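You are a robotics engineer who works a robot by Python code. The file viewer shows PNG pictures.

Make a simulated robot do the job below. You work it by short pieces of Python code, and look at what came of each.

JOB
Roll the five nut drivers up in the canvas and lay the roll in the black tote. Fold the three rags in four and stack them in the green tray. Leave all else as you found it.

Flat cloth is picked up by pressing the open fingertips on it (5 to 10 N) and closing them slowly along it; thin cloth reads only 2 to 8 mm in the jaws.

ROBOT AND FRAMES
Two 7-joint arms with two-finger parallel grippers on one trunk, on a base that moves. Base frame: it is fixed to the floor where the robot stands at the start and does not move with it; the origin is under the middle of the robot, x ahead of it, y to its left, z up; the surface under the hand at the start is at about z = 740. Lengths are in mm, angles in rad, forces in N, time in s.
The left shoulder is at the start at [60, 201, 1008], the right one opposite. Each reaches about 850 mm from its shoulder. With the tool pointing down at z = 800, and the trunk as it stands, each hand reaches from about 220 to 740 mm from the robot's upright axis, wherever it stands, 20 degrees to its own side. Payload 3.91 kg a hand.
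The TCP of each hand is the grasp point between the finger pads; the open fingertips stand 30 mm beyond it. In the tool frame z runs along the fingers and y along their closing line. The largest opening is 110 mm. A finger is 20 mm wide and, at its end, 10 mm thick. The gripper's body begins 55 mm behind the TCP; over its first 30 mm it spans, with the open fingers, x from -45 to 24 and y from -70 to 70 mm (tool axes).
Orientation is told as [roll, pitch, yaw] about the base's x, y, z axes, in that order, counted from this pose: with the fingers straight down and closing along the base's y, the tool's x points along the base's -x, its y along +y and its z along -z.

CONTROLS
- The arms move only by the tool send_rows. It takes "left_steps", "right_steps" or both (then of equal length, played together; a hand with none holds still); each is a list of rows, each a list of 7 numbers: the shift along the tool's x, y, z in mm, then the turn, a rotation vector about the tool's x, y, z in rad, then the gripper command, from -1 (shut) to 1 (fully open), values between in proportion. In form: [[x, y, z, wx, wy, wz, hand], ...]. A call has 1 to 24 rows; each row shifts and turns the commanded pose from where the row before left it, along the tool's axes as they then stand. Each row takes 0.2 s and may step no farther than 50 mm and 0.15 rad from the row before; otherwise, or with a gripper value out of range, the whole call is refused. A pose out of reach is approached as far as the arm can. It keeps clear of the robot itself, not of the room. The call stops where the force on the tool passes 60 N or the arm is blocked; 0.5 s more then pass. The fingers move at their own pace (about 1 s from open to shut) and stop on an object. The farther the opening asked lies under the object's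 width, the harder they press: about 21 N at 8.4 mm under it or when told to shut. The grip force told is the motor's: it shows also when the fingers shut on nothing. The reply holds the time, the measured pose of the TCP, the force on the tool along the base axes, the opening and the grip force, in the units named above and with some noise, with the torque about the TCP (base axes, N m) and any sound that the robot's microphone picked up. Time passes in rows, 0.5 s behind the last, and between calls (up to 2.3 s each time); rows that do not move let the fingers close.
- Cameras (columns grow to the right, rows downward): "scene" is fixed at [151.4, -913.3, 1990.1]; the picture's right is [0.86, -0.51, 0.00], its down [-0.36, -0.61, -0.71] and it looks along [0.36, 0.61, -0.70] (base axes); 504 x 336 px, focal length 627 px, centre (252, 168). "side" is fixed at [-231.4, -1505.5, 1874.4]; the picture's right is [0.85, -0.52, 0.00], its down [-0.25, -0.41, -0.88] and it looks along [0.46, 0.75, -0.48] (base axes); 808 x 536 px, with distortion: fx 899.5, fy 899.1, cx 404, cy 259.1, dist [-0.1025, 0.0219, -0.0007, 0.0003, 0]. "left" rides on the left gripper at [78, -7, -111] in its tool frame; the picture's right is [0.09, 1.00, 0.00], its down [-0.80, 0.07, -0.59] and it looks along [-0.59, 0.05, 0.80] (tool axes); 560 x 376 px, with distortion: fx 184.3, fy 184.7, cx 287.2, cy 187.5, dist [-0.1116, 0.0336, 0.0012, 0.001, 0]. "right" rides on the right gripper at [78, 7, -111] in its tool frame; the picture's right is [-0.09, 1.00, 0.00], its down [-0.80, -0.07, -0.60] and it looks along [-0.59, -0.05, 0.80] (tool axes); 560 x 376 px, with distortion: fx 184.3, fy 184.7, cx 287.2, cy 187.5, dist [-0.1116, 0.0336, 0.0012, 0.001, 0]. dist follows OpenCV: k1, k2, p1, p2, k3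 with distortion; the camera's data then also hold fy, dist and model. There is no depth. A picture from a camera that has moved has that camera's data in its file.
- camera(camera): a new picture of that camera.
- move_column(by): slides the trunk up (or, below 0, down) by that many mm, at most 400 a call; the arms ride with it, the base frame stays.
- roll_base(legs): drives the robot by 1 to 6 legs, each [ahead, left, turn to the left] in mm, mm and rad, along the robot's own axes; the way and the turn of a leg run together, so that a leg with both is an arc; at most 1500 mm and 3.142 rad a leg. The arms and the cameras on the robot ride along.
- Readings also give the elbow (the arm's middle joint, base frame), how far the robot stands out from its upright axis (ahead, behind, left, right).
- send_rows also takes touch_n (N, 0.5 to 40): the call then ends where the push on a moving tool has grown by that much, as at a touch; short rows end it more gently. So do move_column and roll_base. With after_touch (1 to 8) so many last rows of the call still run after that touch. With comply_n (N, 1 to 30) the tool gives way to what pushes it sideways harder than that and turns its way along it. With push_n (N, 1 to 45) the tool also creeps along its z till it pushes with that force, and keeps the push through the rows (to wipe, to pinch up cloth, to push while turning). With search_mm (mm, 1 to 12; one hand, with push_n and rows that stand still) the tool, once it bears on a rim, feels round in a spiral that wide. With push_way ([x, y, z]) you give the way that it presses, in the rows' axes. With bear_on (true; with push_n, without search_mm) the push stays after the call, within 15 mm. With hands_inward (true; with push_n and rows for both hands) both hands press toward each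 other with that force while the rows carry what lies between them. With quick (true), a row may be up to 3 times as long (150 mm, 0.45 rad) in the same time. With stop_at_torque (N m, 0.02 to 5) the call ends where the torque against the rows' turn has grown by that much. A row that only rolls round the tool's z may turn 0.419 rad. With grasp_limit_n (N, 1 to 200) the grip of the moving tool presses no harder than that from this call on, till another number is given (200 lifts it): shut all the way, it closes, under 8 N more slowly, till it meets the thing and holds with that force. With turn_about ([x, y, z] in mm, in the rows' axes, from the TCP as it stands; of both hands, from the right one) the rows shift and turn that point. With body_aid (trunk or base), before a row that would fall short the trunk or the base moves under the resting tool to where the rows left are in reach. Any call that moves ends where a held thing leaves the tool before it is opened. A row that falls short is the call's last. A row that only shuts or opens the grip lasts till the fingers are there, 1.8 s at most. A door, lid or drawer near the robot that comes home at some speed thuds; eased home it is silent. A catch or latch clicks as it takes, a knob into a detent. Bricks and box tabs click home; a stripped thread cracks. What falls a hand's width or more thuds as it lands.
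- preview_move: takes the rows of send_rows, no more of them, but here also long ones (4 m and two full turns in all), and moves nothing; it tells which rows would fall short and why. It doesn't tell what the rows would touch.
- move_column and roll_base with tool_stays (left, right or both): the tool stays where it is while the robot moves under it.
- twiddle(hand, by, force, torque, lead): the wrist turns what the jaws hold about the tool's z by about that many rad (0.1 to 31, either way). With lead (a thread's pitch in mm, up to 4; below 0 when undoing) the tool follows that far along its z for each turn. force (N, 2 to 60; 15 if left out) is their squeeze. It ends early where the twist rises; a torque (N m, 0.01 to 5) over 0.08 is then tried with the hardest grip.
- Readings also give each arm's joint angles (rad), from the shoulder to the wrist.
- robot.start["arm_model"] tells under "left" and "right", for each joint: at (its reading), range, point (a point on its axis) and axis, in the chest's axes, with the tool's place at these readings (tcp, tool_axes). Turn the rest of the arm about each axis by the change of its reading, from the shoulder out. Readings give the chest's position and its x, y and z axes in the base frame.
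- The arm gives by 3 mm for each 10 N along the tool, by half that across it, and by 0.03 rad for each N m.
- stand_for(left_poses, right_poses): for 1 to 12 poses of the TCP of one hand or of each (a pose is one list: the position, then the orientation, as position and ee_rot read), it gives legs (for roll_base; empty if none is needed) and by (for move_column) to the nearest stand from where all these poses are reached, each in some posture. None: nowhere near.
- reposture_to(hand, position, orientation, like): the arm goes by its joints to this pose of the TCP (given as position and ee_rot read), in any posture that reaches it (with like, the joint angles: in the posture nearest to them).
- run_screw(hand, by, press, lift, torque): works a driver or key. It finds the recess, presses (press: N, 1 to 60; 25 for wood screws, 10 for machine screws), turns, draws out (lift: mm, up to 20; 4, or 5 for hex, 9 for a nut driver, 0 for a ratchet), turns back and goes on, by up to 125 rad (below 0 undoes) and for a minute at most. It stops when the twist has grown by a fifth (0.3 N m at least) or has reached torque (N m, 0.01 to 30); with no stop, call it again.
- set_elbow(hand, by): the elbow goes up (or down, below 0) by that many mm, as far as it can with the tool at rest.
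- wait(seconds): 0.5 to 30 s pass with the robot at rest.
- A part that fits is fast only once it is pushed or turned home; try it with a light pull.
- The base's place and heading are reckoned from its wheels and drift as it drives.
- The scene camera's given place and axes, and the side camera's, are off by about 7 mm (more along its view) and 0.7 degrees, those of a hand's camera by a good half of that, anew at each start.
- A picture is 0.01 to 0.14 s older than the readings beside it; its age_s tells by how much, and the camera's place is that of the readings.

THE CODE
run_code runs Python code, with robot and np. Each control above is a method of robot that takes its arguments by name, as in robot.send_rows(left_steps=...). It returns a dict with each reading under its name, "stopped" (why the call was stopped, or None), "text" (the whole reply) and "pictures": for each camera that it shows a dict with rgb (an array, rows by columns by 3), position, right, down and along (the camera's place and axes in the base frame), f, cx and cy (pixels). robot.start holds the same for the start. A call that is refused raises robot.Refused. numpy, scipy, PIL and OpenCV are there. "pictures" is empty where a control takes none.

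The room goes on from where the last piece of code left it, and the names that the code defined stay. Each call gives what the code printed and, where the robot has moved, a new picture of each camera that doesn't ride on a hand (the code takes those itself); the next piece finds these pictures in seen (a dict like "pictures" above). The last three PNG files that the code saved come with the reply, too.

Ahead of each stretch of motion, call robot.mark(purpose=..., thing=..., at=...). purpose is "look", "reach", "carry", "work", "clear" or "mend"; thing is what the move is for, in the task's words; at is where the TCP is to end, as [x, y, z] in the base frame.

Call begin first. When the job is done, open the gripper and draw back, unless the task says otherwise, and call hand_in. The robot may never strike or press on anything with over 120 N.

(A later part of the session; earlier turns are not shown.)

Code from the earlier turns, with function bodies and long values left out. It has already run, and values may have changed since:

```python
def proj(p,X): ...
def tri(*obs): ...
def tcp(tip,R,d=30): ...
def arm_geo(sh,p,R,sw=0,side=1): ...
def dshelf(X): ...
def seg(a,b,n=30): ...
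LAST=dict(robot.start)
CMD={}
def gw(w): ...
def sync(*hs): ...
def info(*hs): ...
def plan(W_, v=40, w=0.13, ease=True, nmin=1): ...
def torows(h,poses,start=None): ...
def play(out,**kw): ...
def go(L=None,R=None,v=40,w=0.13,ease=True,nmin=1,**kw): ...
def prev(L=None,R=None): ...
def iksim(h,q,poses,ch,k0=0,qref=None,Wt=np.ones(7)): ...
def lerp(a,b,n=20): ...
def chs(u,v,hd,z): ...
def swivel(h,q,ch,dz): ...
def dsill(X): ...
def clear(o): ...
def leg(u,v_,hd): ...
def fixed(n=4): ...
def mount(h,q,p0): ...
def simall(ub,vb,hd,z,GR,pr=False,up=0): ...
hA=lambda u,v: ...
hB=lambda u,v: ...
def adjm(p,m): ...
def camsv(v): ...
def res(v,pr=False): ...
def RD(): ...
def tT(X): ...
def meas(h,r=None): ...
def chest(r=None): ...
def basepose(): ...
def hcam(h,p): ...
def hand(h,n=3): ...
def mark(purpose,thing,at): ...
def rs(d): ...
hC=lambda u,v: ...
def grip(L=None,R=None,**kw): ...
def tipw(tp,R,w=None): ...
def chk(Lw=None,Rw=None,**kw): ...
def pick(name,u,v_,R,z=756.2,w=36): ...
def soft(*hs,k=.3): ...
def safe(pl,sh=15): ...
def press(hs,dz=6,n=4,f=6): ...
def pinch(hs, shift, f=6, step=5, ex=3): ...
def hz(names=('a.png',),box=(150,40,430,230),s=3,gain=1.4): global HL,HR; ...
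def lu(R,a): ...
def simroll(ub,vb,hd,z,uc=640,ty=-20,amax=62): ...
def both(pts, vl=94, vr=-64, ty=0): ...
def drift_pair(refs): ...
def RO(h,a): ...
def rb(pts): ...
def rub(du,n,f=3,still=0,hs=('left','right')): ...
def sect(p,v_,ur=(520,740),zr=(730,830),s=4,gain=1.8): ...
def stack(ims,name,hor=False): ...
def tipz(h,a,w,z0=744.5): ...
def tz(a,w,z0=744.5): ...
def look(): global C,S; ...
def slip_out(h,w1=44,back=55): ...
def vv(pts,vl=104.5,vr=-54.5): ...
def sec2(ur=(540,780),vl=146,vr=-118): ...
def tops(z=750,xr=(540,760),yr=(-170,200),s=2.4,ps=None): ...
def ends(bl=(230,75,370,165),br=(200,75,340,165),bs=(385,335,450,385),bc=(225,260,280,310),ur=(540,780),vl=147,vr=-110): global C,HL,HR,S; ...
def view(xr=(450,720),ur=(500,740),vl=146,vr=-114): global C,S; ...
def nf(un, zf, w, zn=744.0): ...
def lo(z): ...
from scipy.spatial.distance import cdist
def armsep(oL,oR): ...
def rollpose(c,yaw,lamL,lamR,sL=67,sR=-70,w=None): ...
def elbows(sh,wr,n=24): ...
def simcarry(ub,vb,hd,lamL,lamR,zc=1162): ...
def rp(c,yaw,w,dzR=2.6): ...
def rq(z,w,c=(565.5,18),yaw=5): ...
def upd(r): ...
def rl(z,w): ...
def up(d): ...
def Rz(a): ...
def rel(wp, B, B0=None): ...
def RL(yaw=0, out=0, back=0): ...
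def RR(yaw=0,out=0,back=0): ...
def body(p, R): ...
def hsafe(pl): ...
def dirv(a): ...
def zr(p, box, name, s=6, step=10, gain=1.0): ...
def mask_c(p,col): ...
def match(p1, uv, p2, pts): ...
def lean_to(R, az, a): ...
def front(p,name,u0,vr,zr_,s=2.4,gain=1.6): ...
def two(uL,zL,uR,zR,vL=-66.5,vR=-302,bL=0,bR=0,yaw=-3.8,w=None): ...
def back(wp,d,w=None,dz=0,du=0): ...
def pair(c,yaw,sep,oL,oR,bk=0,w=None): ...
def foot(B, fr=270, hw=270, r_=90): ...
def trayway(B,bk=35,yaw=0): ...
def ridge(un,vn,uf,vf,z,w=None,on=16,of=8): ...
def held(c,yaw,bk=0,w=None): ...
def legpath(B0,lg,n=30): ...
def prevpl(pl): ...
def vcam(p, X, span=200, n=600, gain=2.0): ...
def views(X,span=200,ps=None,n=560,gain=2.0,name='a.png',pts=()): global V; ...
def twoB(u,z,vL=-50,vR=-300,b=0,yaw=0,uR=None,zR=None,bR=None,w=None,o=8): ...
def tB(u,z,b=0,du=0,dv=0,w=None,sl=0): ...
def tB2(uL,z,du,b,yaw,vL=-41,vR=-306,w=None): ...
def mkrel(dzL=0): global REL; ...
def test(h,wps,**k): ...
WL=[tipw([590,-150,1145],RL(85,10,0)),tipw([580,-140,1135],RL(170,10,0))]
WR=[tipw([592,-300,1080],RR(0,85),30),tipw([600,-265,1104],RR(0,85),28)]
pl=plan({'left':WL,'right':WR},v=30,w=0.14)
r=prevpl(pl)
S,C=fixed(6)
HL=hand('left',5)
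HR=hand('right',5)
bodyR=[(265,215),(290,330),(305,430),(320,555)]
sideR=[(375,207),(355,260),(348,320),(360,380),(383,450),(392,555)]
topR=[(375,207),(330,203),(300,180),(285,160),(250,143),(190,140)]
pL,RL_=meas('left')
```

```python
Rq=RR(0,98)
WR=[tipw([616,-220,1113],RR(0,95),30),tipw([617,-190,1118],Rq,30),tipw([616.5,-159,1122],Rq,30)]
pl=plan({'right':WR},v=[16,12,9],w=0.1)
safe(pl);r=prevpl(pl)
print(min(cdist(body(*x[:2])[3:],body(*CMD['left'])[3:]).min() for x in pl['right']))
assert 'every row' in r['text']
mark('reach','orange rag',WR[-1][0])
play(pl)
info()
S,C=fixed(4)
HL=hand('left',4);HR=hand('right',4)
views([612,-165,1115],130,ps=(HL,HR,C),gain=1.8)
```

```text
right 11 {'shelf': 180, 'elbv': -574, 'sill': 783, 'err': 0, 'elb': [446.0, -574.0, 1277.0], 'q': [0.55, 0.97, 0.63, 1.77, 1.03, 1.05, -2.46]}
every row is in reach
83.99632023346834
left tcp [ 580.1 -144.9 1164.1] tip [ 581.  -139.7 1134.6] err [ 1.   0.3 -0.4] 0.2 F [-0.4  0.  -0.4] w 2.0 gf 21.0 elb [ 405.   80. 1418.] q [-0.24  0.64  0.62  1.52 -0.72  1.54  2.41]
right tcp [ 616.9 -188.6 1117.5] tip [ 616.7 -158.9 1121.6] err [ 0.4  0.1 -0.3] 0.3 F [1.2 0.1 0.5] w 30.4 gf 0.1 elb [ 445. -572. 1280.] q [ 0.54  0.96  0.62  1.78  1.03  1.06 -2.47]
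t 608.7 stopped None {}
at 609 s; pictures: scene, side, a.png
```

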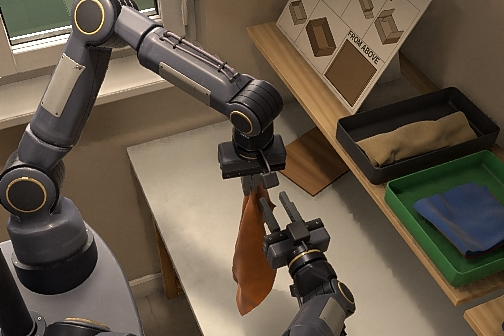

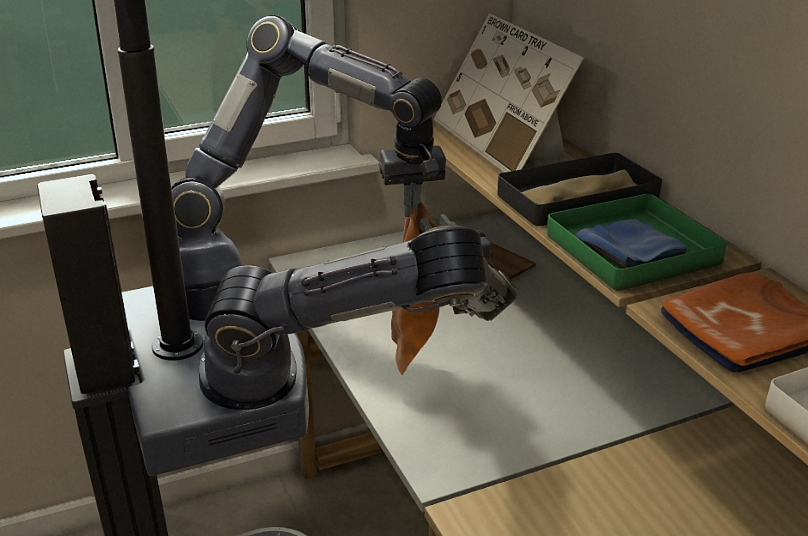

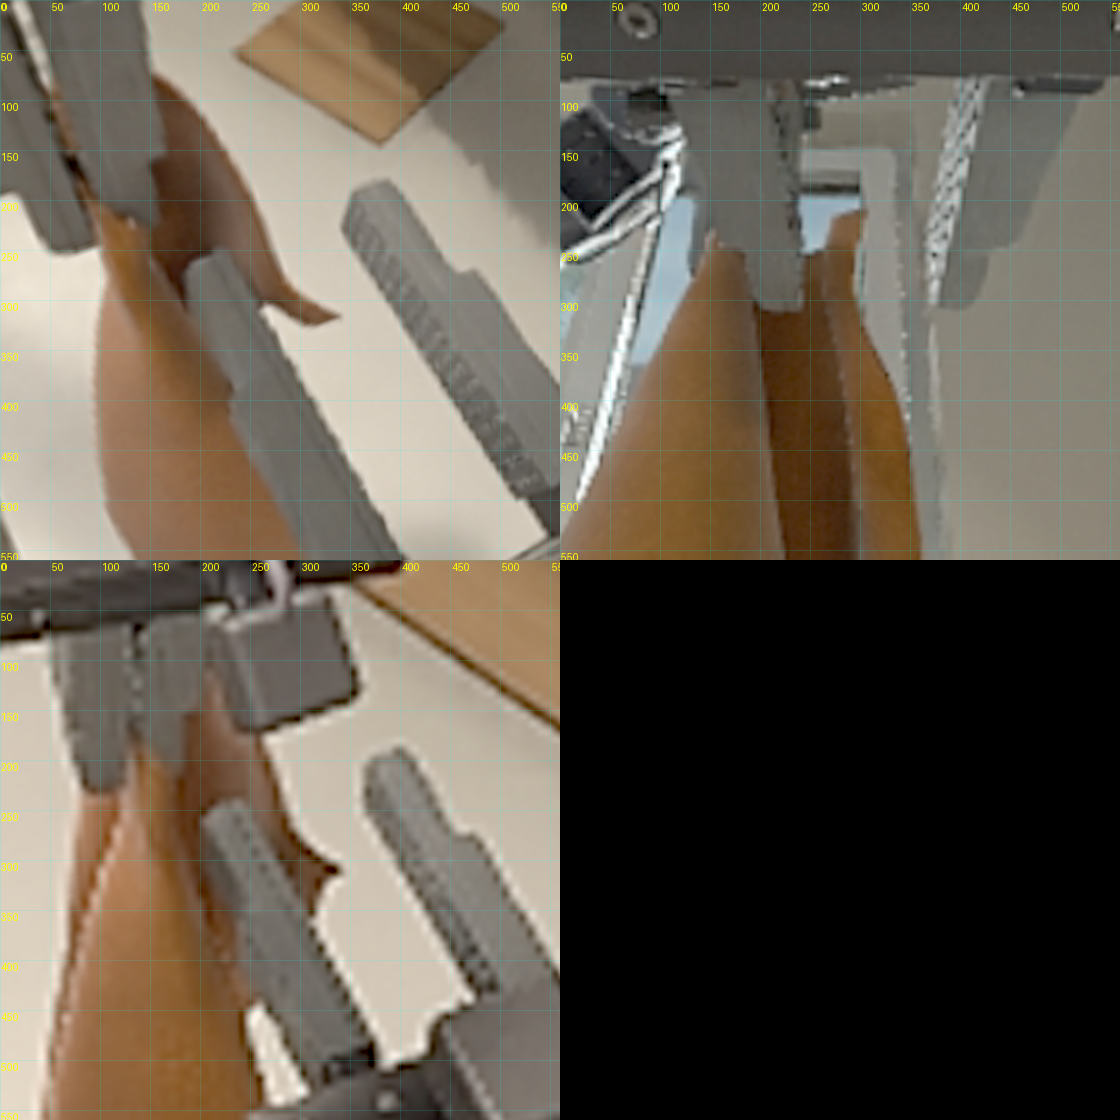

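```python
A=tri((V[0],(340,317)),(V[1],(305,210)));print(A,tri((V[0],(340,317)),(V[1],(305,210)),(V[2],(340,310))))
pR,RR_=meas('right');tp=pR+30*RR_[:,2]
print('A in tool',RR_.T@(A[0]-tp))
topR=[(305,210),(272,218),(265,250),(243,253)]
for p in [(300,297),(280,270),(262,220),(245,170)]:
    X=match(V[0],p,V[1],topR);print('top',X,(RR_.T@(X[0]-tp)).round(1))
sideR=[(305,210),(298,250),(293,290),(310,340),(335,385),(350,460),(362,555)]
for p in [(320,325),(300,322),(280,312),(265,305)]:
    X=match(V[0],p,V[1],sideR);print('side',X,(RR_.T@(X[0]-tp)).round(1))
for s in (1,-1):print([proj(q,tp+RR_@[-10,s*15,0])[0].round() for q in V])
```

```text
(array([ 617.4, -182.5, 1120.4]), [0.3, 0.3]) (array([ 617.8, -182.9, 1120.1]), [0.8, 0.1, 0.8])
A in tool [ -2.0321466   -0.55404632 -23.54257761]
top (array([ 610.8, -175.9, 1124.6]), [0.0, 0.0]) [ -5.3   6.  -16.4]
top (array([ 609.6, -169.2, 1127. ]), [0.0, 0.0]) [-6.7  7.2 -9.4]
top (array([ 609.6, -161.6, 1136.1]), [0.0, 0.0]) [-14.7   7.1  -0.6]
top (array([ 610. , -154.3, 1144.5]), [0.1, 0.1]) [-22.    6.7   7.7]
side (array([ 615.7, -177.4, 1109.8]), [0.0, 0.0]) [  9.2   1.1 -19.9]
side (array([ 627.2, -151.4, 1058.7]), [0.4, 0.4]) [ 63.3 -10.5  -1.3]
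side (array([ 612.4, -169.2, 1108.2]), [2.6, 2.6]) [ 11.9   4.4 -12. ]
side (array([ 611.1, -166.7, 1109.7]), [3.9, 3.9]) [10.7  5.7 -9.3]
[array([227., 243.]), array([240., 240.]), array([231., 233.])]
[array([347., 188.]), array([358., 239.]), array([348., 191.])]
at 609 s; pictures: none, as the robot has not moved
```

```python
Rq=RR(0,104)
tq=tp+RR_@[7,0,5];tq[0]=614
print(tq)
go(None,[tipw(tq,Rq,26)],v=5)
grip(R=0);info('right')
HL=hand('left',3);HR=hand('right',3);S,C=fixed(3)
views([612,-165,1115],130,ps=(HL,HR,C),gain=1.8)
```

```text
[ 614.         -152.99064545 1115.37396949]
right tcp [ 614.1 -182.  1107.8] tip [ 614.2 -152.9 1115.2] err [ 0.1  0.1 -0.3] 0.2 F [1.1 0.  0.7] w 2.0 gf 20.3 elb [ 458. -577. 1247.] q [ 0.56  1.06  0.64  1.77  1.06  1.09 -2.55]
t 610.5 stopped None {}
at 611 s; pictures: scene, side, a.png
```

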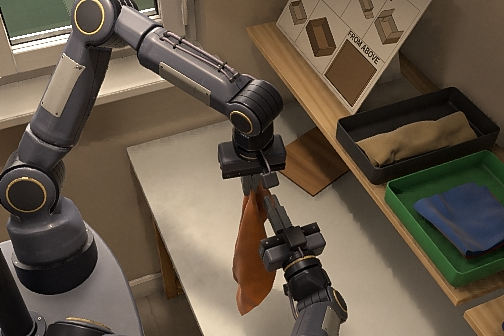

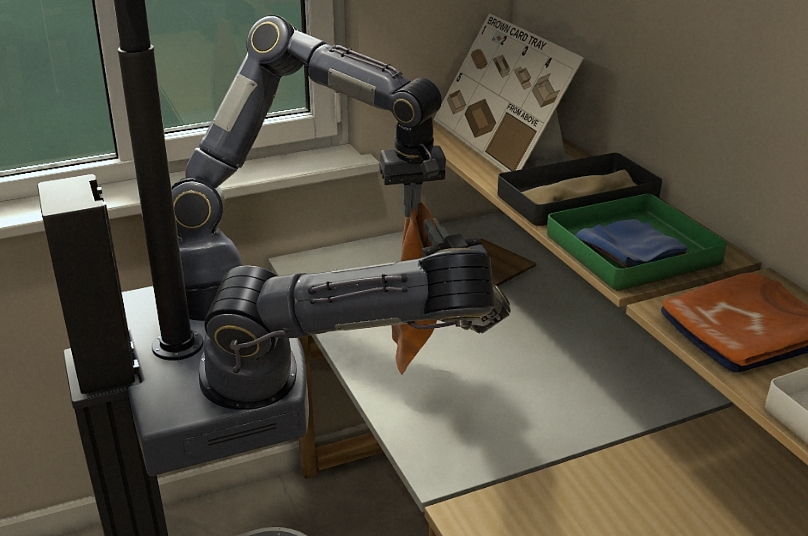

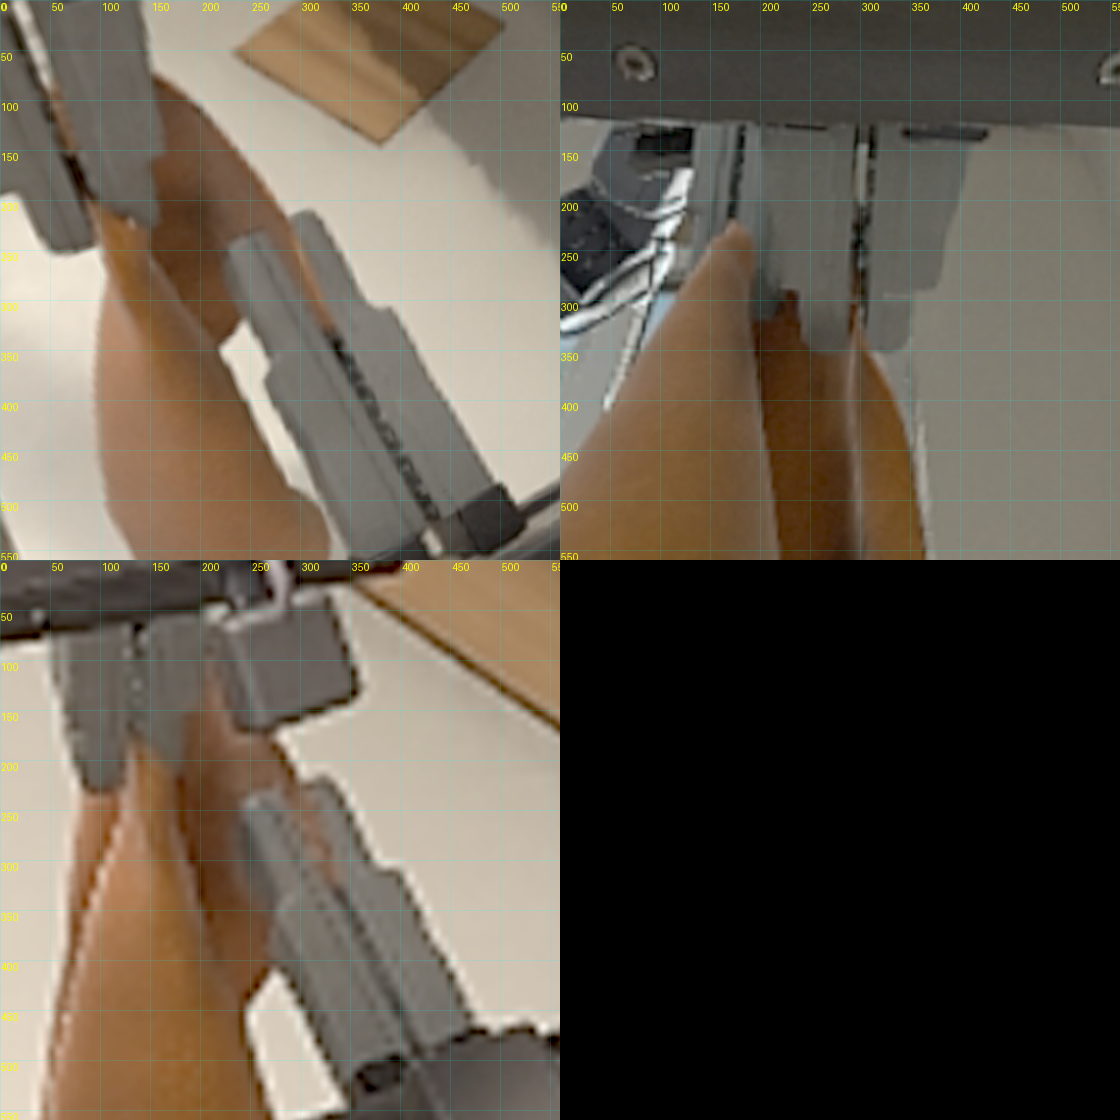

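```python
def RV(yaw,a=10,bk=0): return lu(lean_to(RR(yaw,0),-90,a),bk)
print(np.allclose(RV(0,30),RR(0,30),atol=1e-6))
WL=[tipw([580,-139,1165],RL(170,10),22),tipw([575,-80,1170],lean_to(RL(120,0),90,12),26),tipw([570,-70,1120],lean_to(RL(50,0),90,35),30),tipw([572,-90,1065],lean_to(RL(8,0),90,65),32),tipw([575,-110,1040],RL(0,88),34)]
WR=[tipw([614,-165,1117],RR(0,103)),tipw([610,-240,1170],RV(0,70)),tipw([602,-280,1235],RV(-35,35)),tipw([598,-292,1275],RV(-105,15)),tipw([595,-295,1290],RV(-175,10))]
pl=plan({'left':WL,'right':WR},v=[14,30,30,30,30],w=0.14)
safe(pl);hsafe(pl)
oo={h:iksim(h,LAST[h+'_joint angles'],[(a,b) for a,b,_ in pl[h]],chest()) for h in pl};print('armsep',armsep(oo['left'],oo['right']))
r=prevpl(pl)
print(robot.preview_move(left_steps=torows('left',pl['left'][1::2]),right_steps=torows('right',pl['right'][1::2]))['text'][:500])
```

```text
True
left 37 {'shelf': 221, 'elbv': 341, 'sill': 62, 'err': 0, 'elb': [330.0, 312.0, 1000.0], 'q': [1.21, 1.69, 1.47, 1.86, -0.58, 0.93, -1.35]}
right 37 {'shelf': 182, 'elbv': -442, 'sill': 783, 'err': 0, 'elb': [308.0, -442.0, 1462.0], 'q': [-0.41, 0.32, -0.01, 1.19, -0.16, 1.7, 1.86]}
left hand to shelf+bins 190.0 lowest body z 944.0 max v 152.0
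right hand to shelf+bins 154.0 lowest body z 979.0 max v -155.0
hand-hand 38.0
armsep 276.2174610625818
every row is in reach
every row is in reach
at 611 s; pictures: scene, side
```

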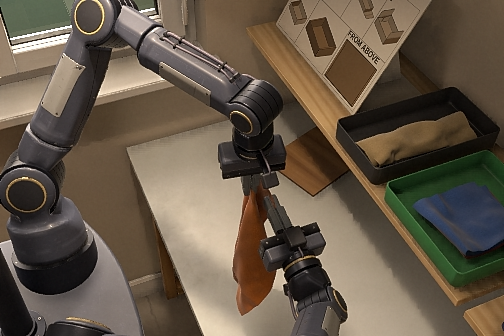

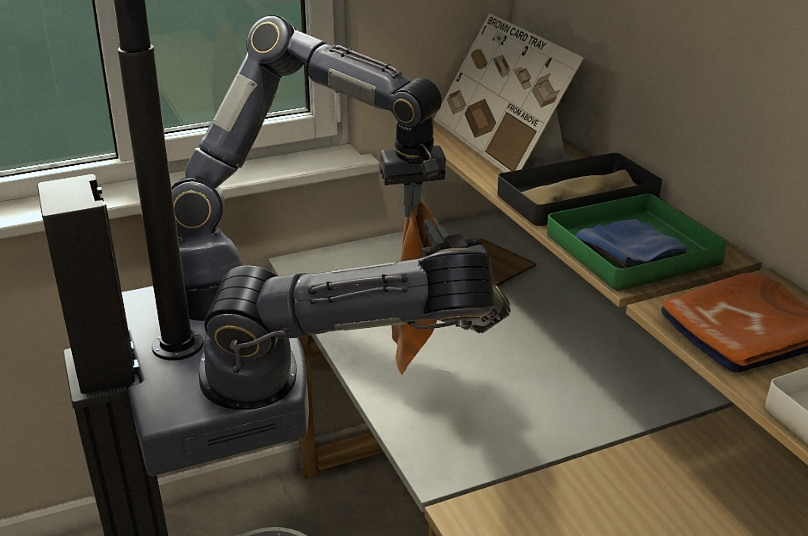

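```python
mark('clear','orange rag',WL[0][0])
grip(L=12)
WL=[tipw([580,-139,1172],RL(170,10),16),tipw([575,-85,1175],lean_to(RL(120,0),90,12),26),tipw([570,-80,1125],lean_to(RL(55,0),90,35),30),tipw([570,-100,1070],lean_to(RL(15,0),95,65),32),tipw([572,-120,1045],RL(10,85),34)]
pl=plan({'left':WL,'right':WR},v=[14,30,30,30,30],w=0.14)
safe(pl);hsafe(pl)
mark('carry','orange rag',WR[-1][0])
play(pl)
info()
S,C=fixed(6)
HL=hand('left',5);HR=hand('right',5)
views([595,-290,1090],480,gain=1.8)
```

```text
left 37 {'shelf': 261, 'elbv': 346, 'sill': 55, 'err': 0, 'elb': [312.0, 328.0, 1018.0], 'q': [1.27, 1.63, 1.44, 2.05, -0.71, 0.66, -1.2]}
right 37 {'shelf': 182, 'elbv': -442, 'sill': 783, 'err': 0, 'elb': [308.0, -442.0, 1462.0], 'q': [-0.41, 0.32, -0.01, 1.19, -0.16, 1.7, 1.86]}
left hand to shelf+bins 196.0 lowest body z 956.0 max v 144.0
right hand to shelf+bins 154.0 lowest body z 979.0 max v -155.0
hand-hand 38.0
left tcp [ 567.4  -91.1 1047.4] tip [ 572.5 -120.6 1044.9] err [ 0.6 -0.6 -0.2] 0.3 F [-0.6 -0.5  0.9] w 35.0 gf 0.0 elb [ 312.  325. 1011.] q [ 1.27  1.65  1.45  2.05 -0.74  0.67 -1.17]
right tcp [ 595.  -300.2 1319.3] tip [ 595.1 -295.  1289.8] err [ 0.  -0.  -0.2] 0.1 F [ 0.3  0.  -0.3] w 2.0 gf 21.0 elb [ 305. -443. 1461.] q [-0.4   0.31  0.    1.19 -0.16  1.7   1.86]
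t 621.4 stopped None {}
at 623 s; pictures: scene, side, a.png
```

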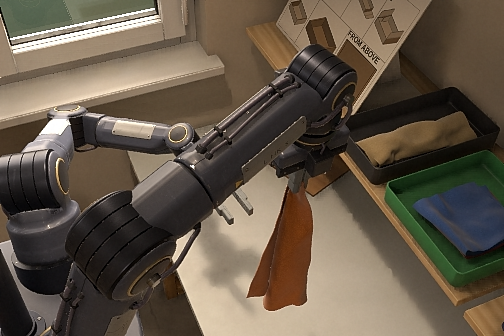

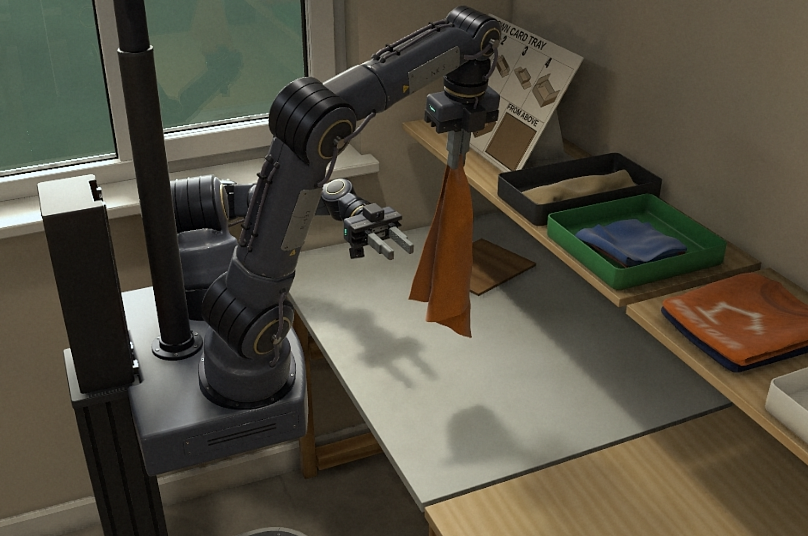

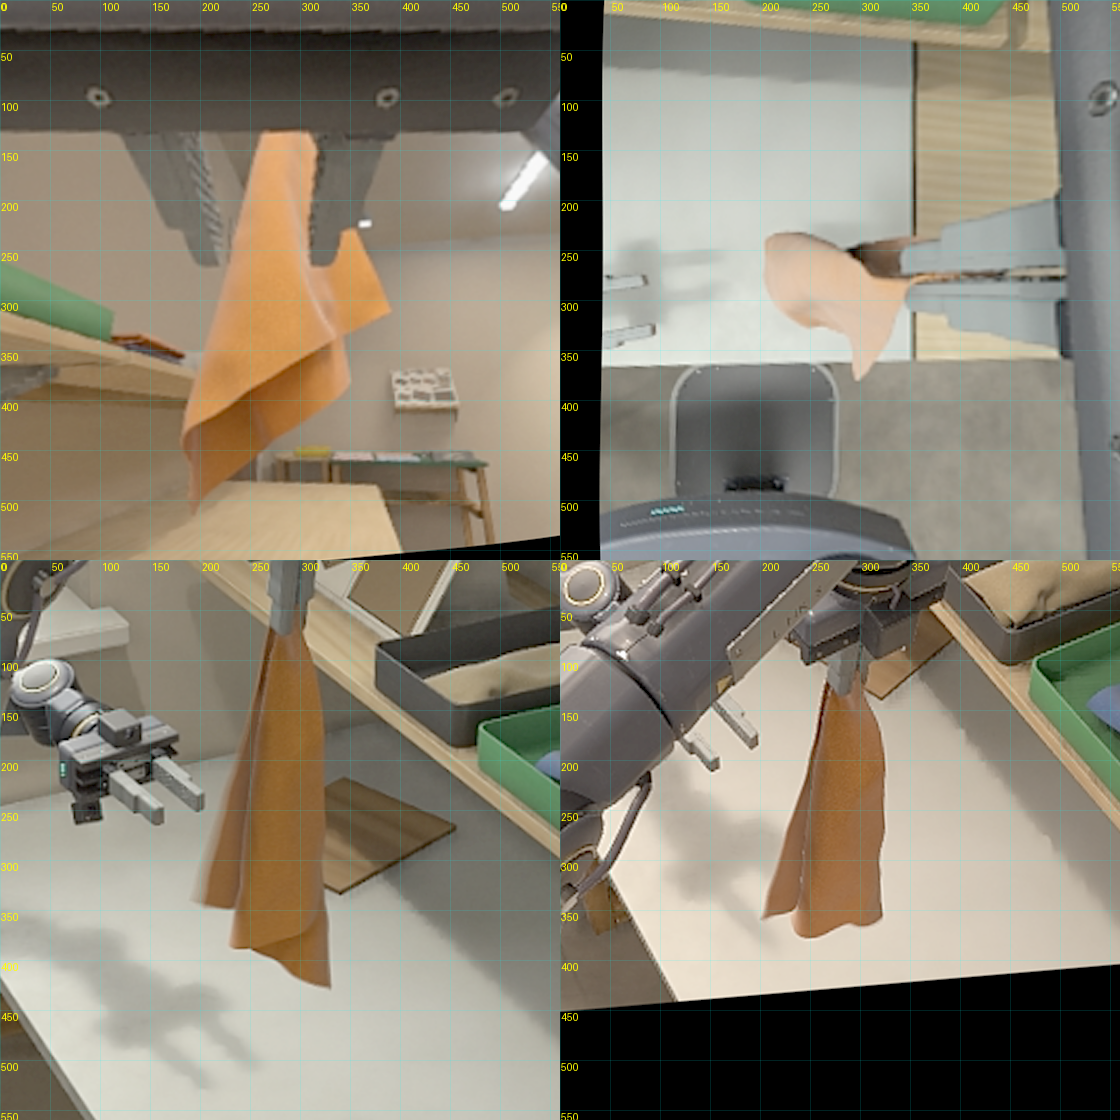

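```python
D=tri((V[0],(390,312)),(V[1],(296,380)),(V[2],(190,338)),(V[3],(200,360)));print('D',D)
print('B?',tri((V[2],(232,386)),(V[3],(233,372))),tri((V[0],(350,385)),(V[2],(232,386))))
print('C',tri((V[0],(190,515)),(V[2],(330,428))))
S,C=fixed(8);HL=hand('left',6);HR=hand('right',6)
views(D[0]+[25,0,20],190,gain=1.6)
```

```text
D (array([ 503.4, -309.8, 1064.1]), [1.3, 1.3, 4.1, 4.0])
B? (array([ 539.9, -305.3, 1006.9]), [1.0, 1.0]) (array([ 541.7, -301.9, 1003.6]), [1.0, 1.0])
C (array([ 655. , -276.6,  912.7]), [2.3, 2.3])
at 623 s; pictures: a.png
```

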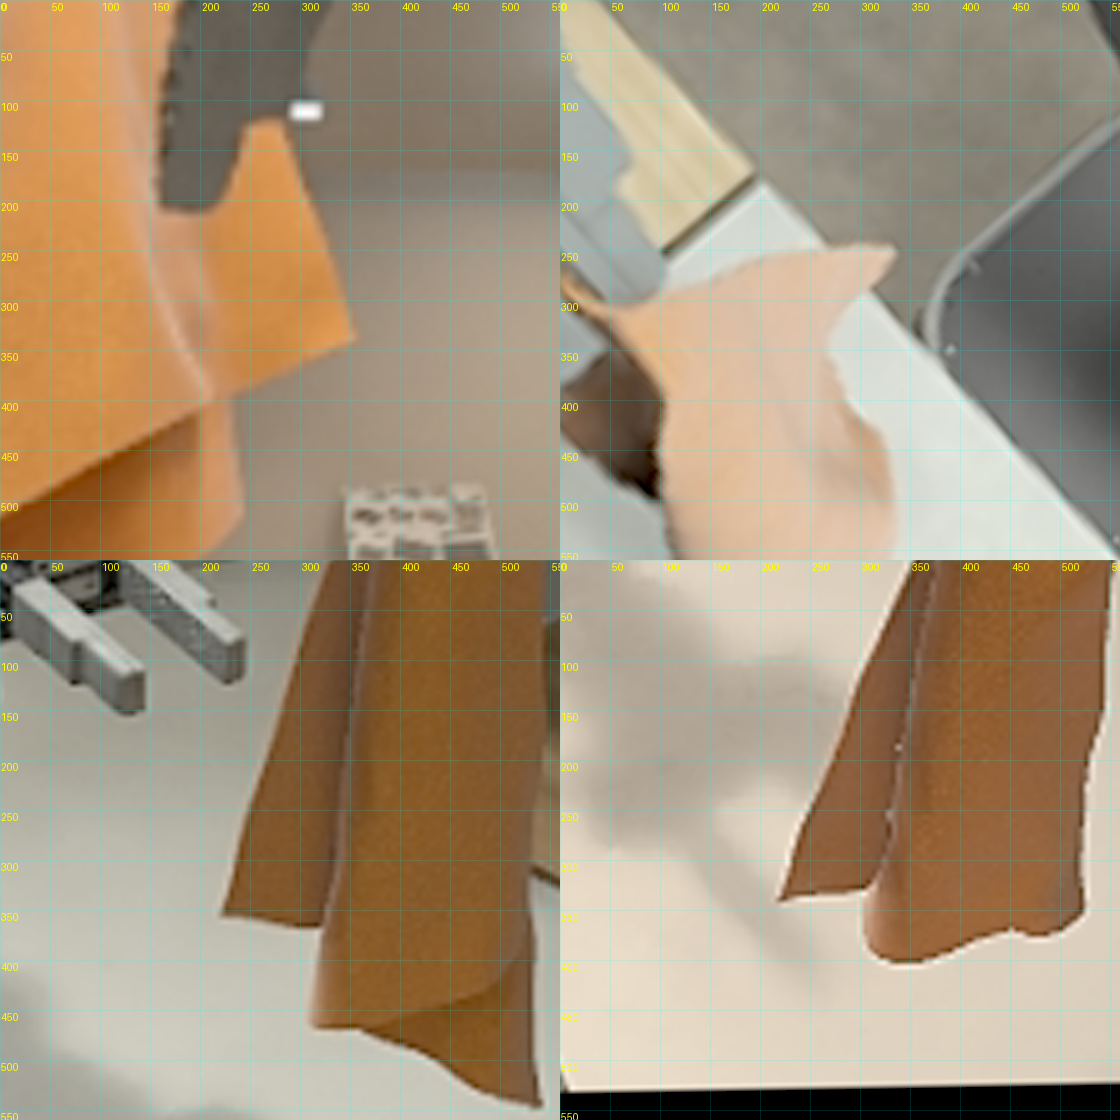

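```python
print('D',tri((V[0],(356,337)),(V[1],(336,250)),(V[2],(221,354)),(V[3],(217,341))))
lowL=[(356,337),(280,368),(213,397),(100,462),(0,520)]
for p in [(260,359),(290,365),(320,367)]:print('low',match(V[2],p,V[0],lowL))
for p in [(312,288),(280,310),(267,350),(290,405),(325,440)]:print('lowR',match(V[1],p,V[0],lowL))
upL=[(356,337),(320,225),(285,122),(250,20)]
for p in [(245,270),(275,170),(300,100)]:print('up',match(V[2],p,V[0],upL))
```

```text
D (array([ 503.7, -310.2, 1063. ]), [1.6, 2.3, 2.7, 0.8])
low (array([ 517.7, -317. , 1059.5]), [0.1, 0.1])
low (array([ 527.9, -319.1, 1055.6]), [0.1, 0.1])
low (array([ 541.5, -314.2, 1048.5]), [0.1, 0.1])
lowR (array([ 517.2, -304.9, 1057.3]), [0.2, 0.2])
lowR (array([ 530.5, -307.7, 1052.1]), [0.2, 0.2])
lowR (array([ 542.9, -300.9, 1045.3]), [0.2, 0.2])
lowR (array([ 549.8, -280.9, 1038. ]), [0.2, 0.2])
lowR (array([ 549. , -262.8, 1034.5]), [0.2, 0.2])
up (array([ 510.7, -320. , 1097.7]), [0.2, 0.2])
up (array([ 521.6, -320.6, 1134.1]), [0.1, 0.1])
up (array([ 529.2, -323.8, 1160.4]), [0.2, 0.2])
at 623 s; pictures: none, as the robot has not moved
```

```python
hp=np.array([655,-262,1290.]);dy=-47
Rh=Rz(dy)@RV(-175,10)
Dp=hp+Rz(dy)@(np.array([504,-310,1063.])-[595,-295,1290]);print(Dp)
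Rl=RL(90+dy,74)
pre=Dp+[0,0,14]-45*Rl[:,2];print(pre)
WL=[tipw(pre,Rl,34)];WR=[tipw(hp,Rh)]
pl=plan({'left':WL,'right':WR},v=14,w=0.08)
safe(pl);hsafe(pl);r=prevpl(pl)
oo={h:iksim(h,LAST[h+'_joint angles'],[(a,b) for a,b,_ in pl[h]],chest()) for h in pl};print('armsep',armsep(oo['left'],oo['right']))
p2=plan({'left':WL+[tipw(pre+75*Rl[:,2],Rl)]},v=30);safe(p2);r2=prevpl(p2)
```

```text
[ 581.96784371 -205.67678855 1063.        ]
[ 552.4667932  -174.04078507 1089.40368101]
left 12 {'shelf': 271, 'elbv': 347, 'sill': 53, 'err': 0, 'elb': [388.0, 229.0, 1356.0], 'q': [0.57, 0.67, 0.89, 2.55, -0.19, -0.74, -0.82]}
right 12 {'shelf': 464, 'elbv': -400, 'sill': 781, 'err': 0, 'elb': [341.0, -400.0, 1455.0], 'q': [-0.53, 0.47, -0.13, 1.03, -0.2, 1.62, 2.68]}
left hand to shelf+bins 208.0 lowest body z 959.0 max v 123.0
right hand to shelf+bins 227.0 lowest body z 1365.0 max v -186.0
hand-hand 205.0
every row is in reach
armsep 432.26830714438574
left 9 {'shelf': 285, 'elbv': 351, 'sill': 51, 'err': 0, 'elb': [453.0, 182.0, 1329.0], 'q': [0.31, 0.85, 0.75, 2.34, -0.12, -0.78, -0.88]}
every row is in reach
at 623 s; pictures: scene, side
```

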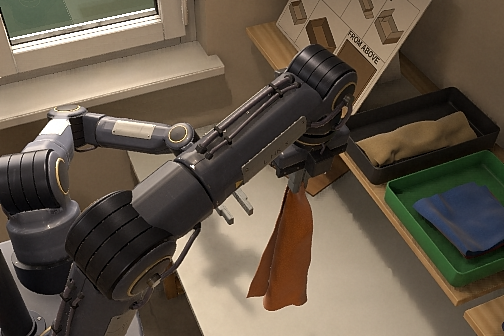

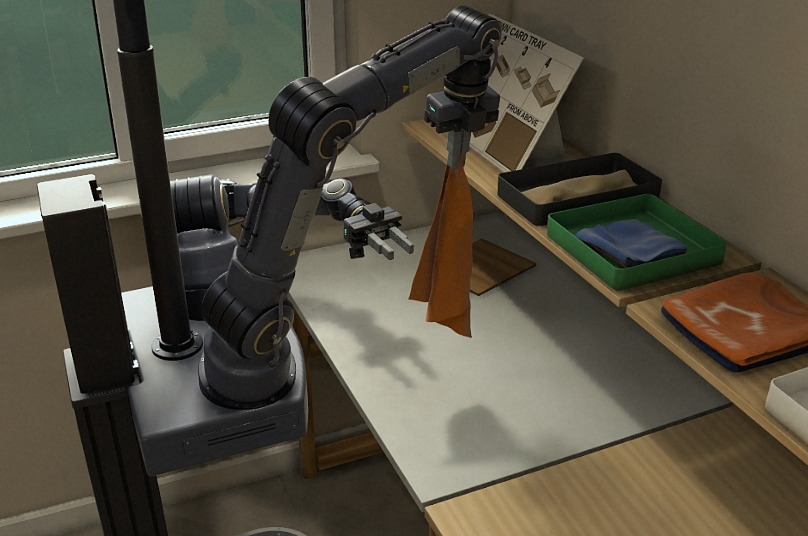

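```python
hp=np.array([675,-272,1290.]);dy=-57
Rh=Rz(dy)@RV(-175,10)
Dp=hp+Rz(dy)@(np.array([504,-310,1063.])-[595,-295,1290]);print(Dp)
Rl=RL(90+dy,74)
pre=Dp+[0,0,14]-50*Rl[:,2];print(pre)
WL=[tipw(pre,Rl,34)];WR=[tipw(hp,Rh)]
pl=plan({'left':WL,'right':WR},v=14,w=0.08)
safe(pl);hsafe(pl);r=prevpl(pl)
assert 'every row' in r['text']
mark('reach','orange rag',WL[-1][0])
play(pl)
upd(robot.wait(seconds=1.0))
info()
S,C=fixed(6);HL=hand('left',5);HR=hand('right',5)
views(Dp+[10,-15,10],170,gain=1.6,pts=[Dp])
```

```text
[ 612.85778929 -203.85056384 1063.        ]
[ 586.68075717 -163.54146922 1090.78186779]
left 14 {'shelf': 268, 'elbv': 344, 'sill': 54, 'err': 0, 'elb': [371.0, 279.0, 1312.0], 'q': [0.83, 0.77, 1.05, 2.35, -0.59, -0.32, -0.66]}
right 14 {'shelf': 458, 'elbv': -392, 'sill': 781, 'err': 0, 'elb': [353.0, -392.0, 1451.0], 'q': [-0.53, 0.52, -0.17, 0.96, -0.2, 1.63, 2.81]}
left hand to shelf+bins 201.0 lowest body z 959.0 max v 123.0
right hand to shelf+bins 220.0 lowest body z 1365.0 max v -200.0
hand-hand 207.0
every row is in reach
left tcp [ 571.4 -139.6 1099.4] tip [ 587.  -163.9 1091.3] err [ 0.4 -0.3  0.3] 0.4 F [ 0.3 -0.2  1.6] w 35.0 gf 0.1 elb [ 369.  278. 1314.] q [ 0.83  0.77  1.04  2.35 -0.61 -0.33 -0.64]
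right tcp [ 671.2 -275.1 1319.7] tip [ 675.5 -272.3 1290.2] err [ 0.5 -0.3  0.2] 0.2 F [-0.1 -0.  -0.3] w 2.0 gf 21.1 elb [ 351. -394. 1452.] q [-0.54  0.51 -0.18  0.96 -0.2   1.63  2.81]
t 627.1 stopped None {}
at 628 s; pictures: scene, side, a.png
```

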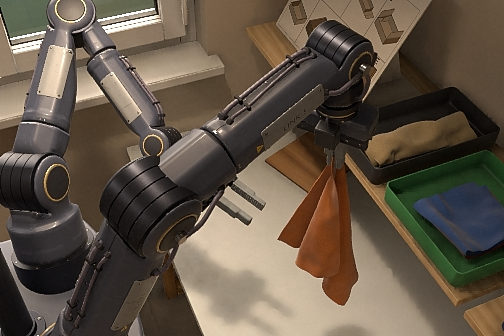

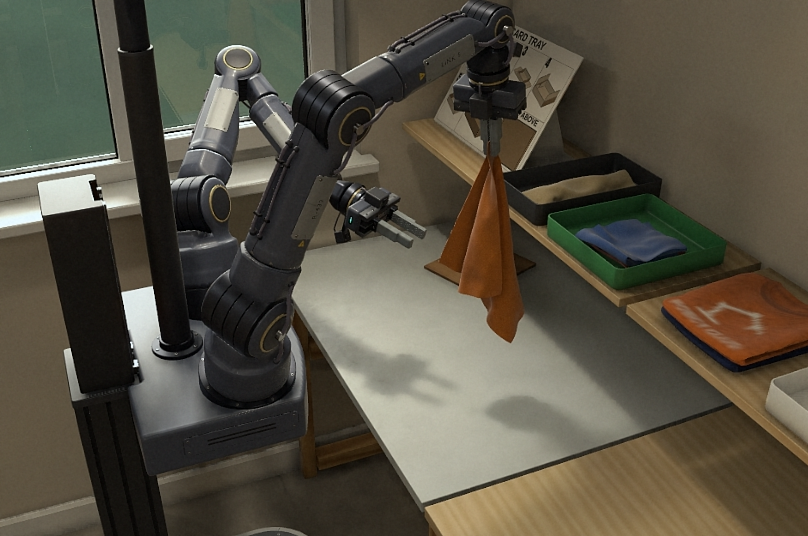

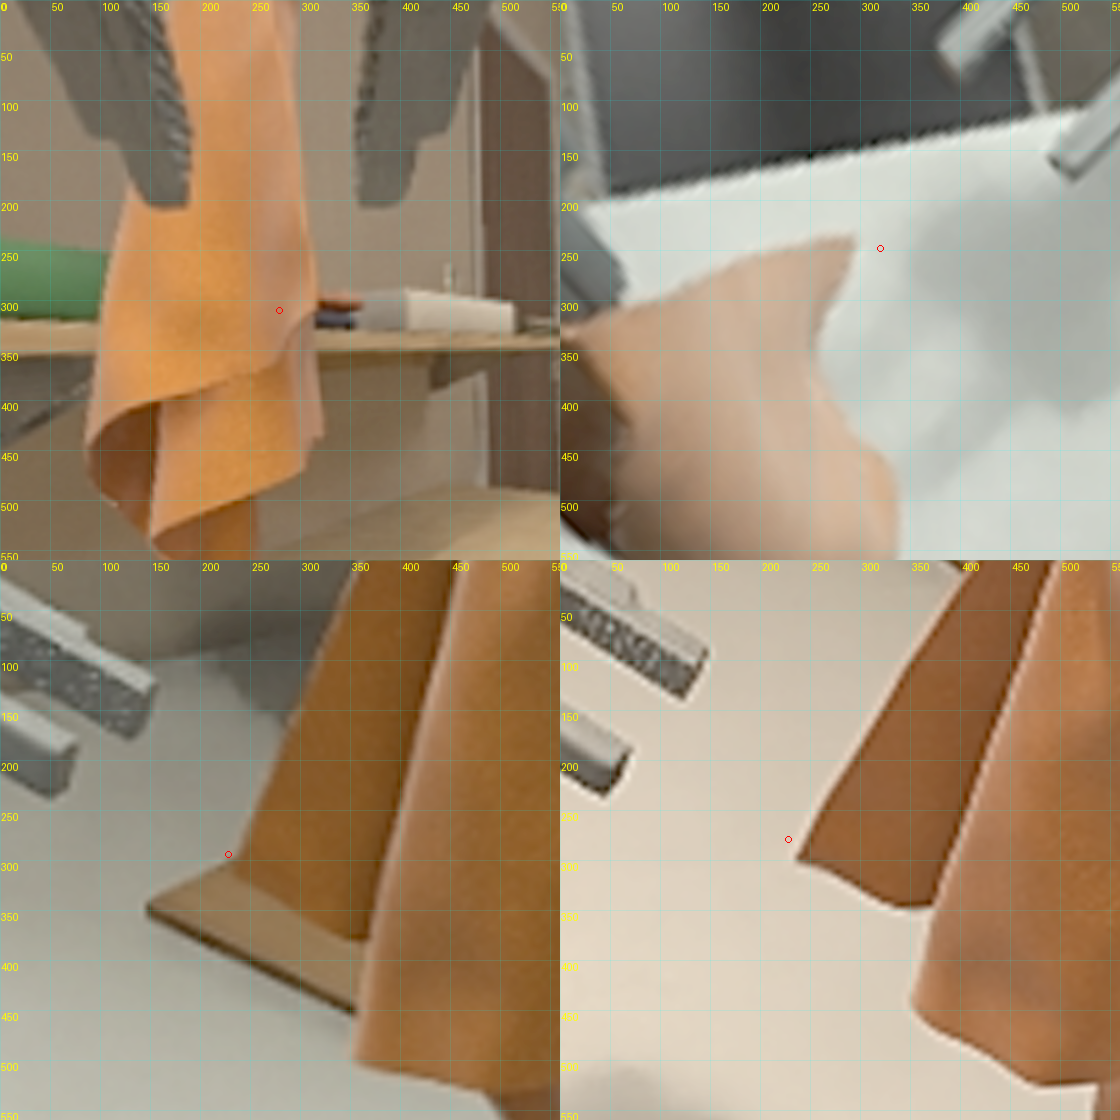

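```python
D=tri((V[0],(317,303)),(V[1],(296,234)),(V[2],(230,310)),(V[3],(235,300)));print(D)
pL,RL_=meas('left');tp=pL+30*RL_[:,2]
print('D tool',(RL_.T@(D[0]-tp)).round(1))
lowL=[(317,303),(290,335),(270,362),(230,380),(160,397)]
for p in [(280,318),(315,338),(350,349)]:
    X=match(V[3],p,V[0],lowL);print('low',X,(RL_.T@(X[0]-tp)).round(1))
upL=[(317,303),(315,250),(305,170),(297,80),(290,0)]
for p in [(265,245),(300,180),(350,85)]:
    X=match(V[3],p,V[0],upL);print('up',X,(RL_.T@(X[0]-tp)).round(1))
```

```text
(array([ 608.1, -212.9, 1064.8]), [1.8, 2.6, 1.5, 2.1])
D tool [11.3 -8.8 57.8]
low (array([ 625.4, -214. , 1047.6]), [0.1, 0.1]) [25.   5.2 72.4]
low (array([ 627. , -233.7, 1058.6]), [0.0, 0.0]) [ 9.8 -4.2 86.2]
low (array([ 638.7, -234.9, 1047.5]), [0.1, 0.1]) [18.4  5.  96.3]
up (array([ 615.4, -223.2, 1098.2]), [0.2, 0.2]) [-24.3  -8.3  60.9]
up (array([ 623.2, -230.5, 1131.5]), [0.1, 0.1]) [-59.1  -5.8  61.9]
up (array([ 634. , -239.7, 1173.7]), [1.4, 1.4]) [-103.4   -1.8   63.6]
at 628 s; pictures: none, as the robot has not moved
```

```python
t1=tp+RL_@[-4,-6,45];t2=tp+RL_@[-4.5,-6,86]
WL=[tipw(t1,Rl,32),tipw(t2,Rl,30)]
pl=plan({'left':WL},v=[15,11])
safe(pl);r=prevpl(pl)
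assert 'every row' in r['text']
mark('reach','orange rag',WL[-1][0])
play(pl)
info('left')
S,C=fixed(4);HL=hand('left',4);HR=hand('right',4)
views(t2,150,gain=1.6)
```

```text
left 8 {'shelf': 300, 'elbv': 271, 'sill': 306, 'err': 0, 'elb': [450.0, 204.0, 1312.0], 'q': [0.41, 0.88, 0.8, 2.17, -0.41, -0.46, -0.74]}
every row is in reach
left tcp [ 612.2 -213.4 1080.4] tip [ 627.9 -237.7 1072.3] err [ 0.4  0.2 -0.2] 0.4 F [ 0.2 -0.1  1.4] w 31.9 gf 0.0 elb [ 448.  204. 1312.] q [ 0.42  0.88  0.8   2.17 -0.42 -0.46 -0.73]
t 630.5 stopped None {}
at 630 s; pictures: scene, side, a.png
```

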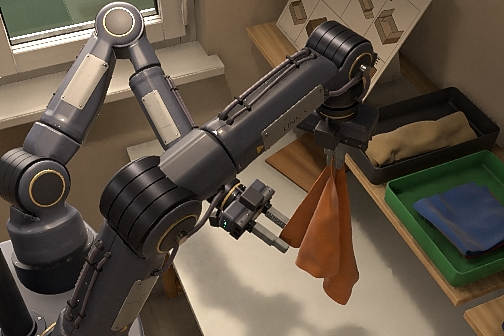

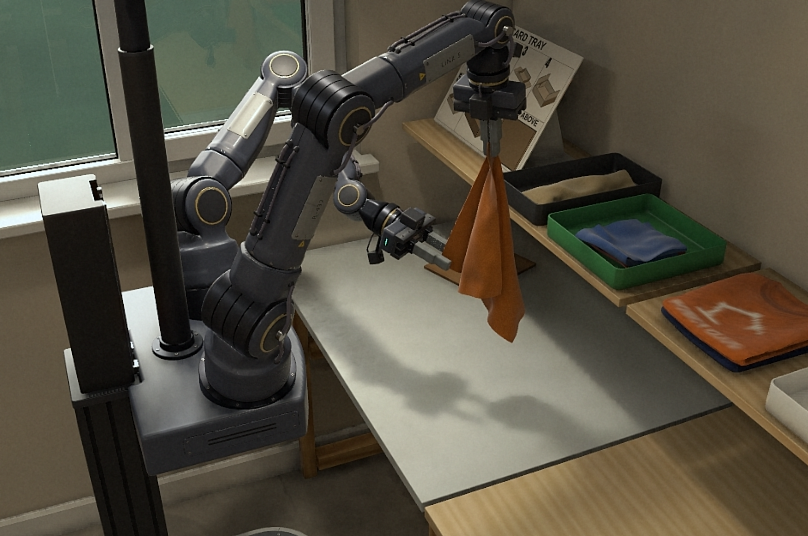

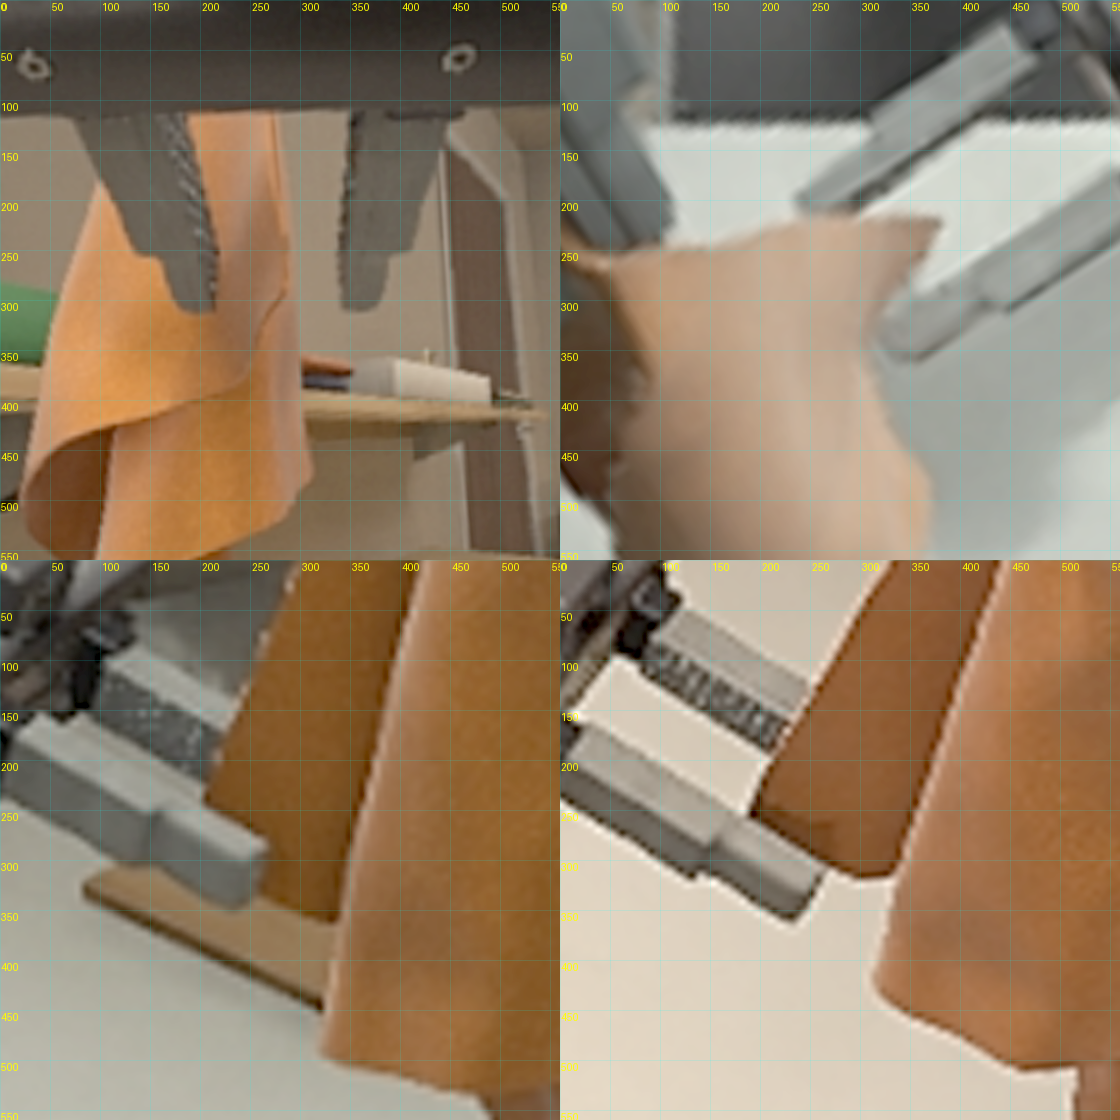

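```python
grip(L=0);info('left')
def twoO(u,z,vL=-50,vR=-300,b=0,yaw=0,du=0,dz=0,w=None,oL=8,oR=14):
    return tipw([u,vL,z],RL(yaw,oL,b),w),tipw([u+du,vR,z+dz],Rz(yaw)@RV(-180,oR,b),w)
e=twoO(555,1072,-50,-298)
WL=[tipw([592,-150,1085],RL(18,44)),e[0]];WR=[tipw([625,-297,1205],RV(-207,12)),e[1]]
pl=plan({'left':WL,'right':WR},v=18,w=0.08)
safe(pl);hsafe(pl);r=prevpl(pl)
print([round(np.linalg.norm((a[0]+30*a[1][:,2])-(b[0]+30*b[1][:,2]))) for a,b in zip(pl['left'],pl['right'])])
assert 'every row' in r['text'] and LAST['left_width']>1
mark('work','orange rag',e[0][0])
play(pl)
upd(robot.wait(seconds=0.5))
info()
S,C=fixed(4);HL=hand('left',3);HR=hand('right',3)
views([555,-175,940],420)
front(S,'b.png',555,(-360,20),(740,1140))
```

```text
left tcp [ 612.1 -214.1 1080.8] tip [ 627.8 -238.4 1072.6] err [ 0.3 -0.6  0.2] 0.3 F [-0.1 -0.   1.5] w 2.2 gf 20.9 elb [ 449.  203. 1312.] q [ 0.42  0.88  0.8   2.17 -0.42 -0.46 -0.73]
t 631.2 stopped None {}
left 18 {'shelf': 300, 'elbv': 236, 'sill': 343, 'err': 0, 'elb': [353.0, 199.0, 1404.0], 'q': [0.45, 0.48, 0.95, 1.89, -0.64, 1.15, -0.79]}
right 18 {'shelf': 328, 'elbv': -396, 'sill': 782, 'err': 0, 'elb': [307.0, -459.0, 1457.0], 'q': [-0.24, 0.3, -0.05, 1.9, -0.11, 0.96, 1.82]}
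left hand to shelf+bins 162.0 lowest body z 1016.0 max v 72.0
right hand to shelf+bins 182.0 lowest body z 1144.0 max v -205.0
hand-hand 135.0
every row is in reach
[220, 212, 204, 199, 195, 192, 192, 192, 194, 197, 200, 205, 211, 218, 225, 234, 243, 248]
left tcp [ 556.2  -46.2 1101.6] tip [ 556.2  -50.5 1071.9] err [ 1.2 -0.4 -0.1] 0.2 F [-0.2 -0.5 -0.3] w 2.0 gf 21.0 elb [ 350.  197. 1406.] q [ 0.44  0.48  0.93  1.89 -0.63  1.14 -0.8 ]
right tcp [ 555.3 -305.8 1101. ] tip [ 555.3 -298.8 1071.8] err [ 0.3 -0.6 -0.1] 0.4 F [0.5 0.1 0. ] w 2.0 gf 21.0 elb [ 305. -460. 1458.] q [-0.25  0.3  -0.06  1.9  -0.11  0.96  1.82]
t 636.0 stopped None {}
at 637 s; pictures: scene, side, a.png, b.png
```

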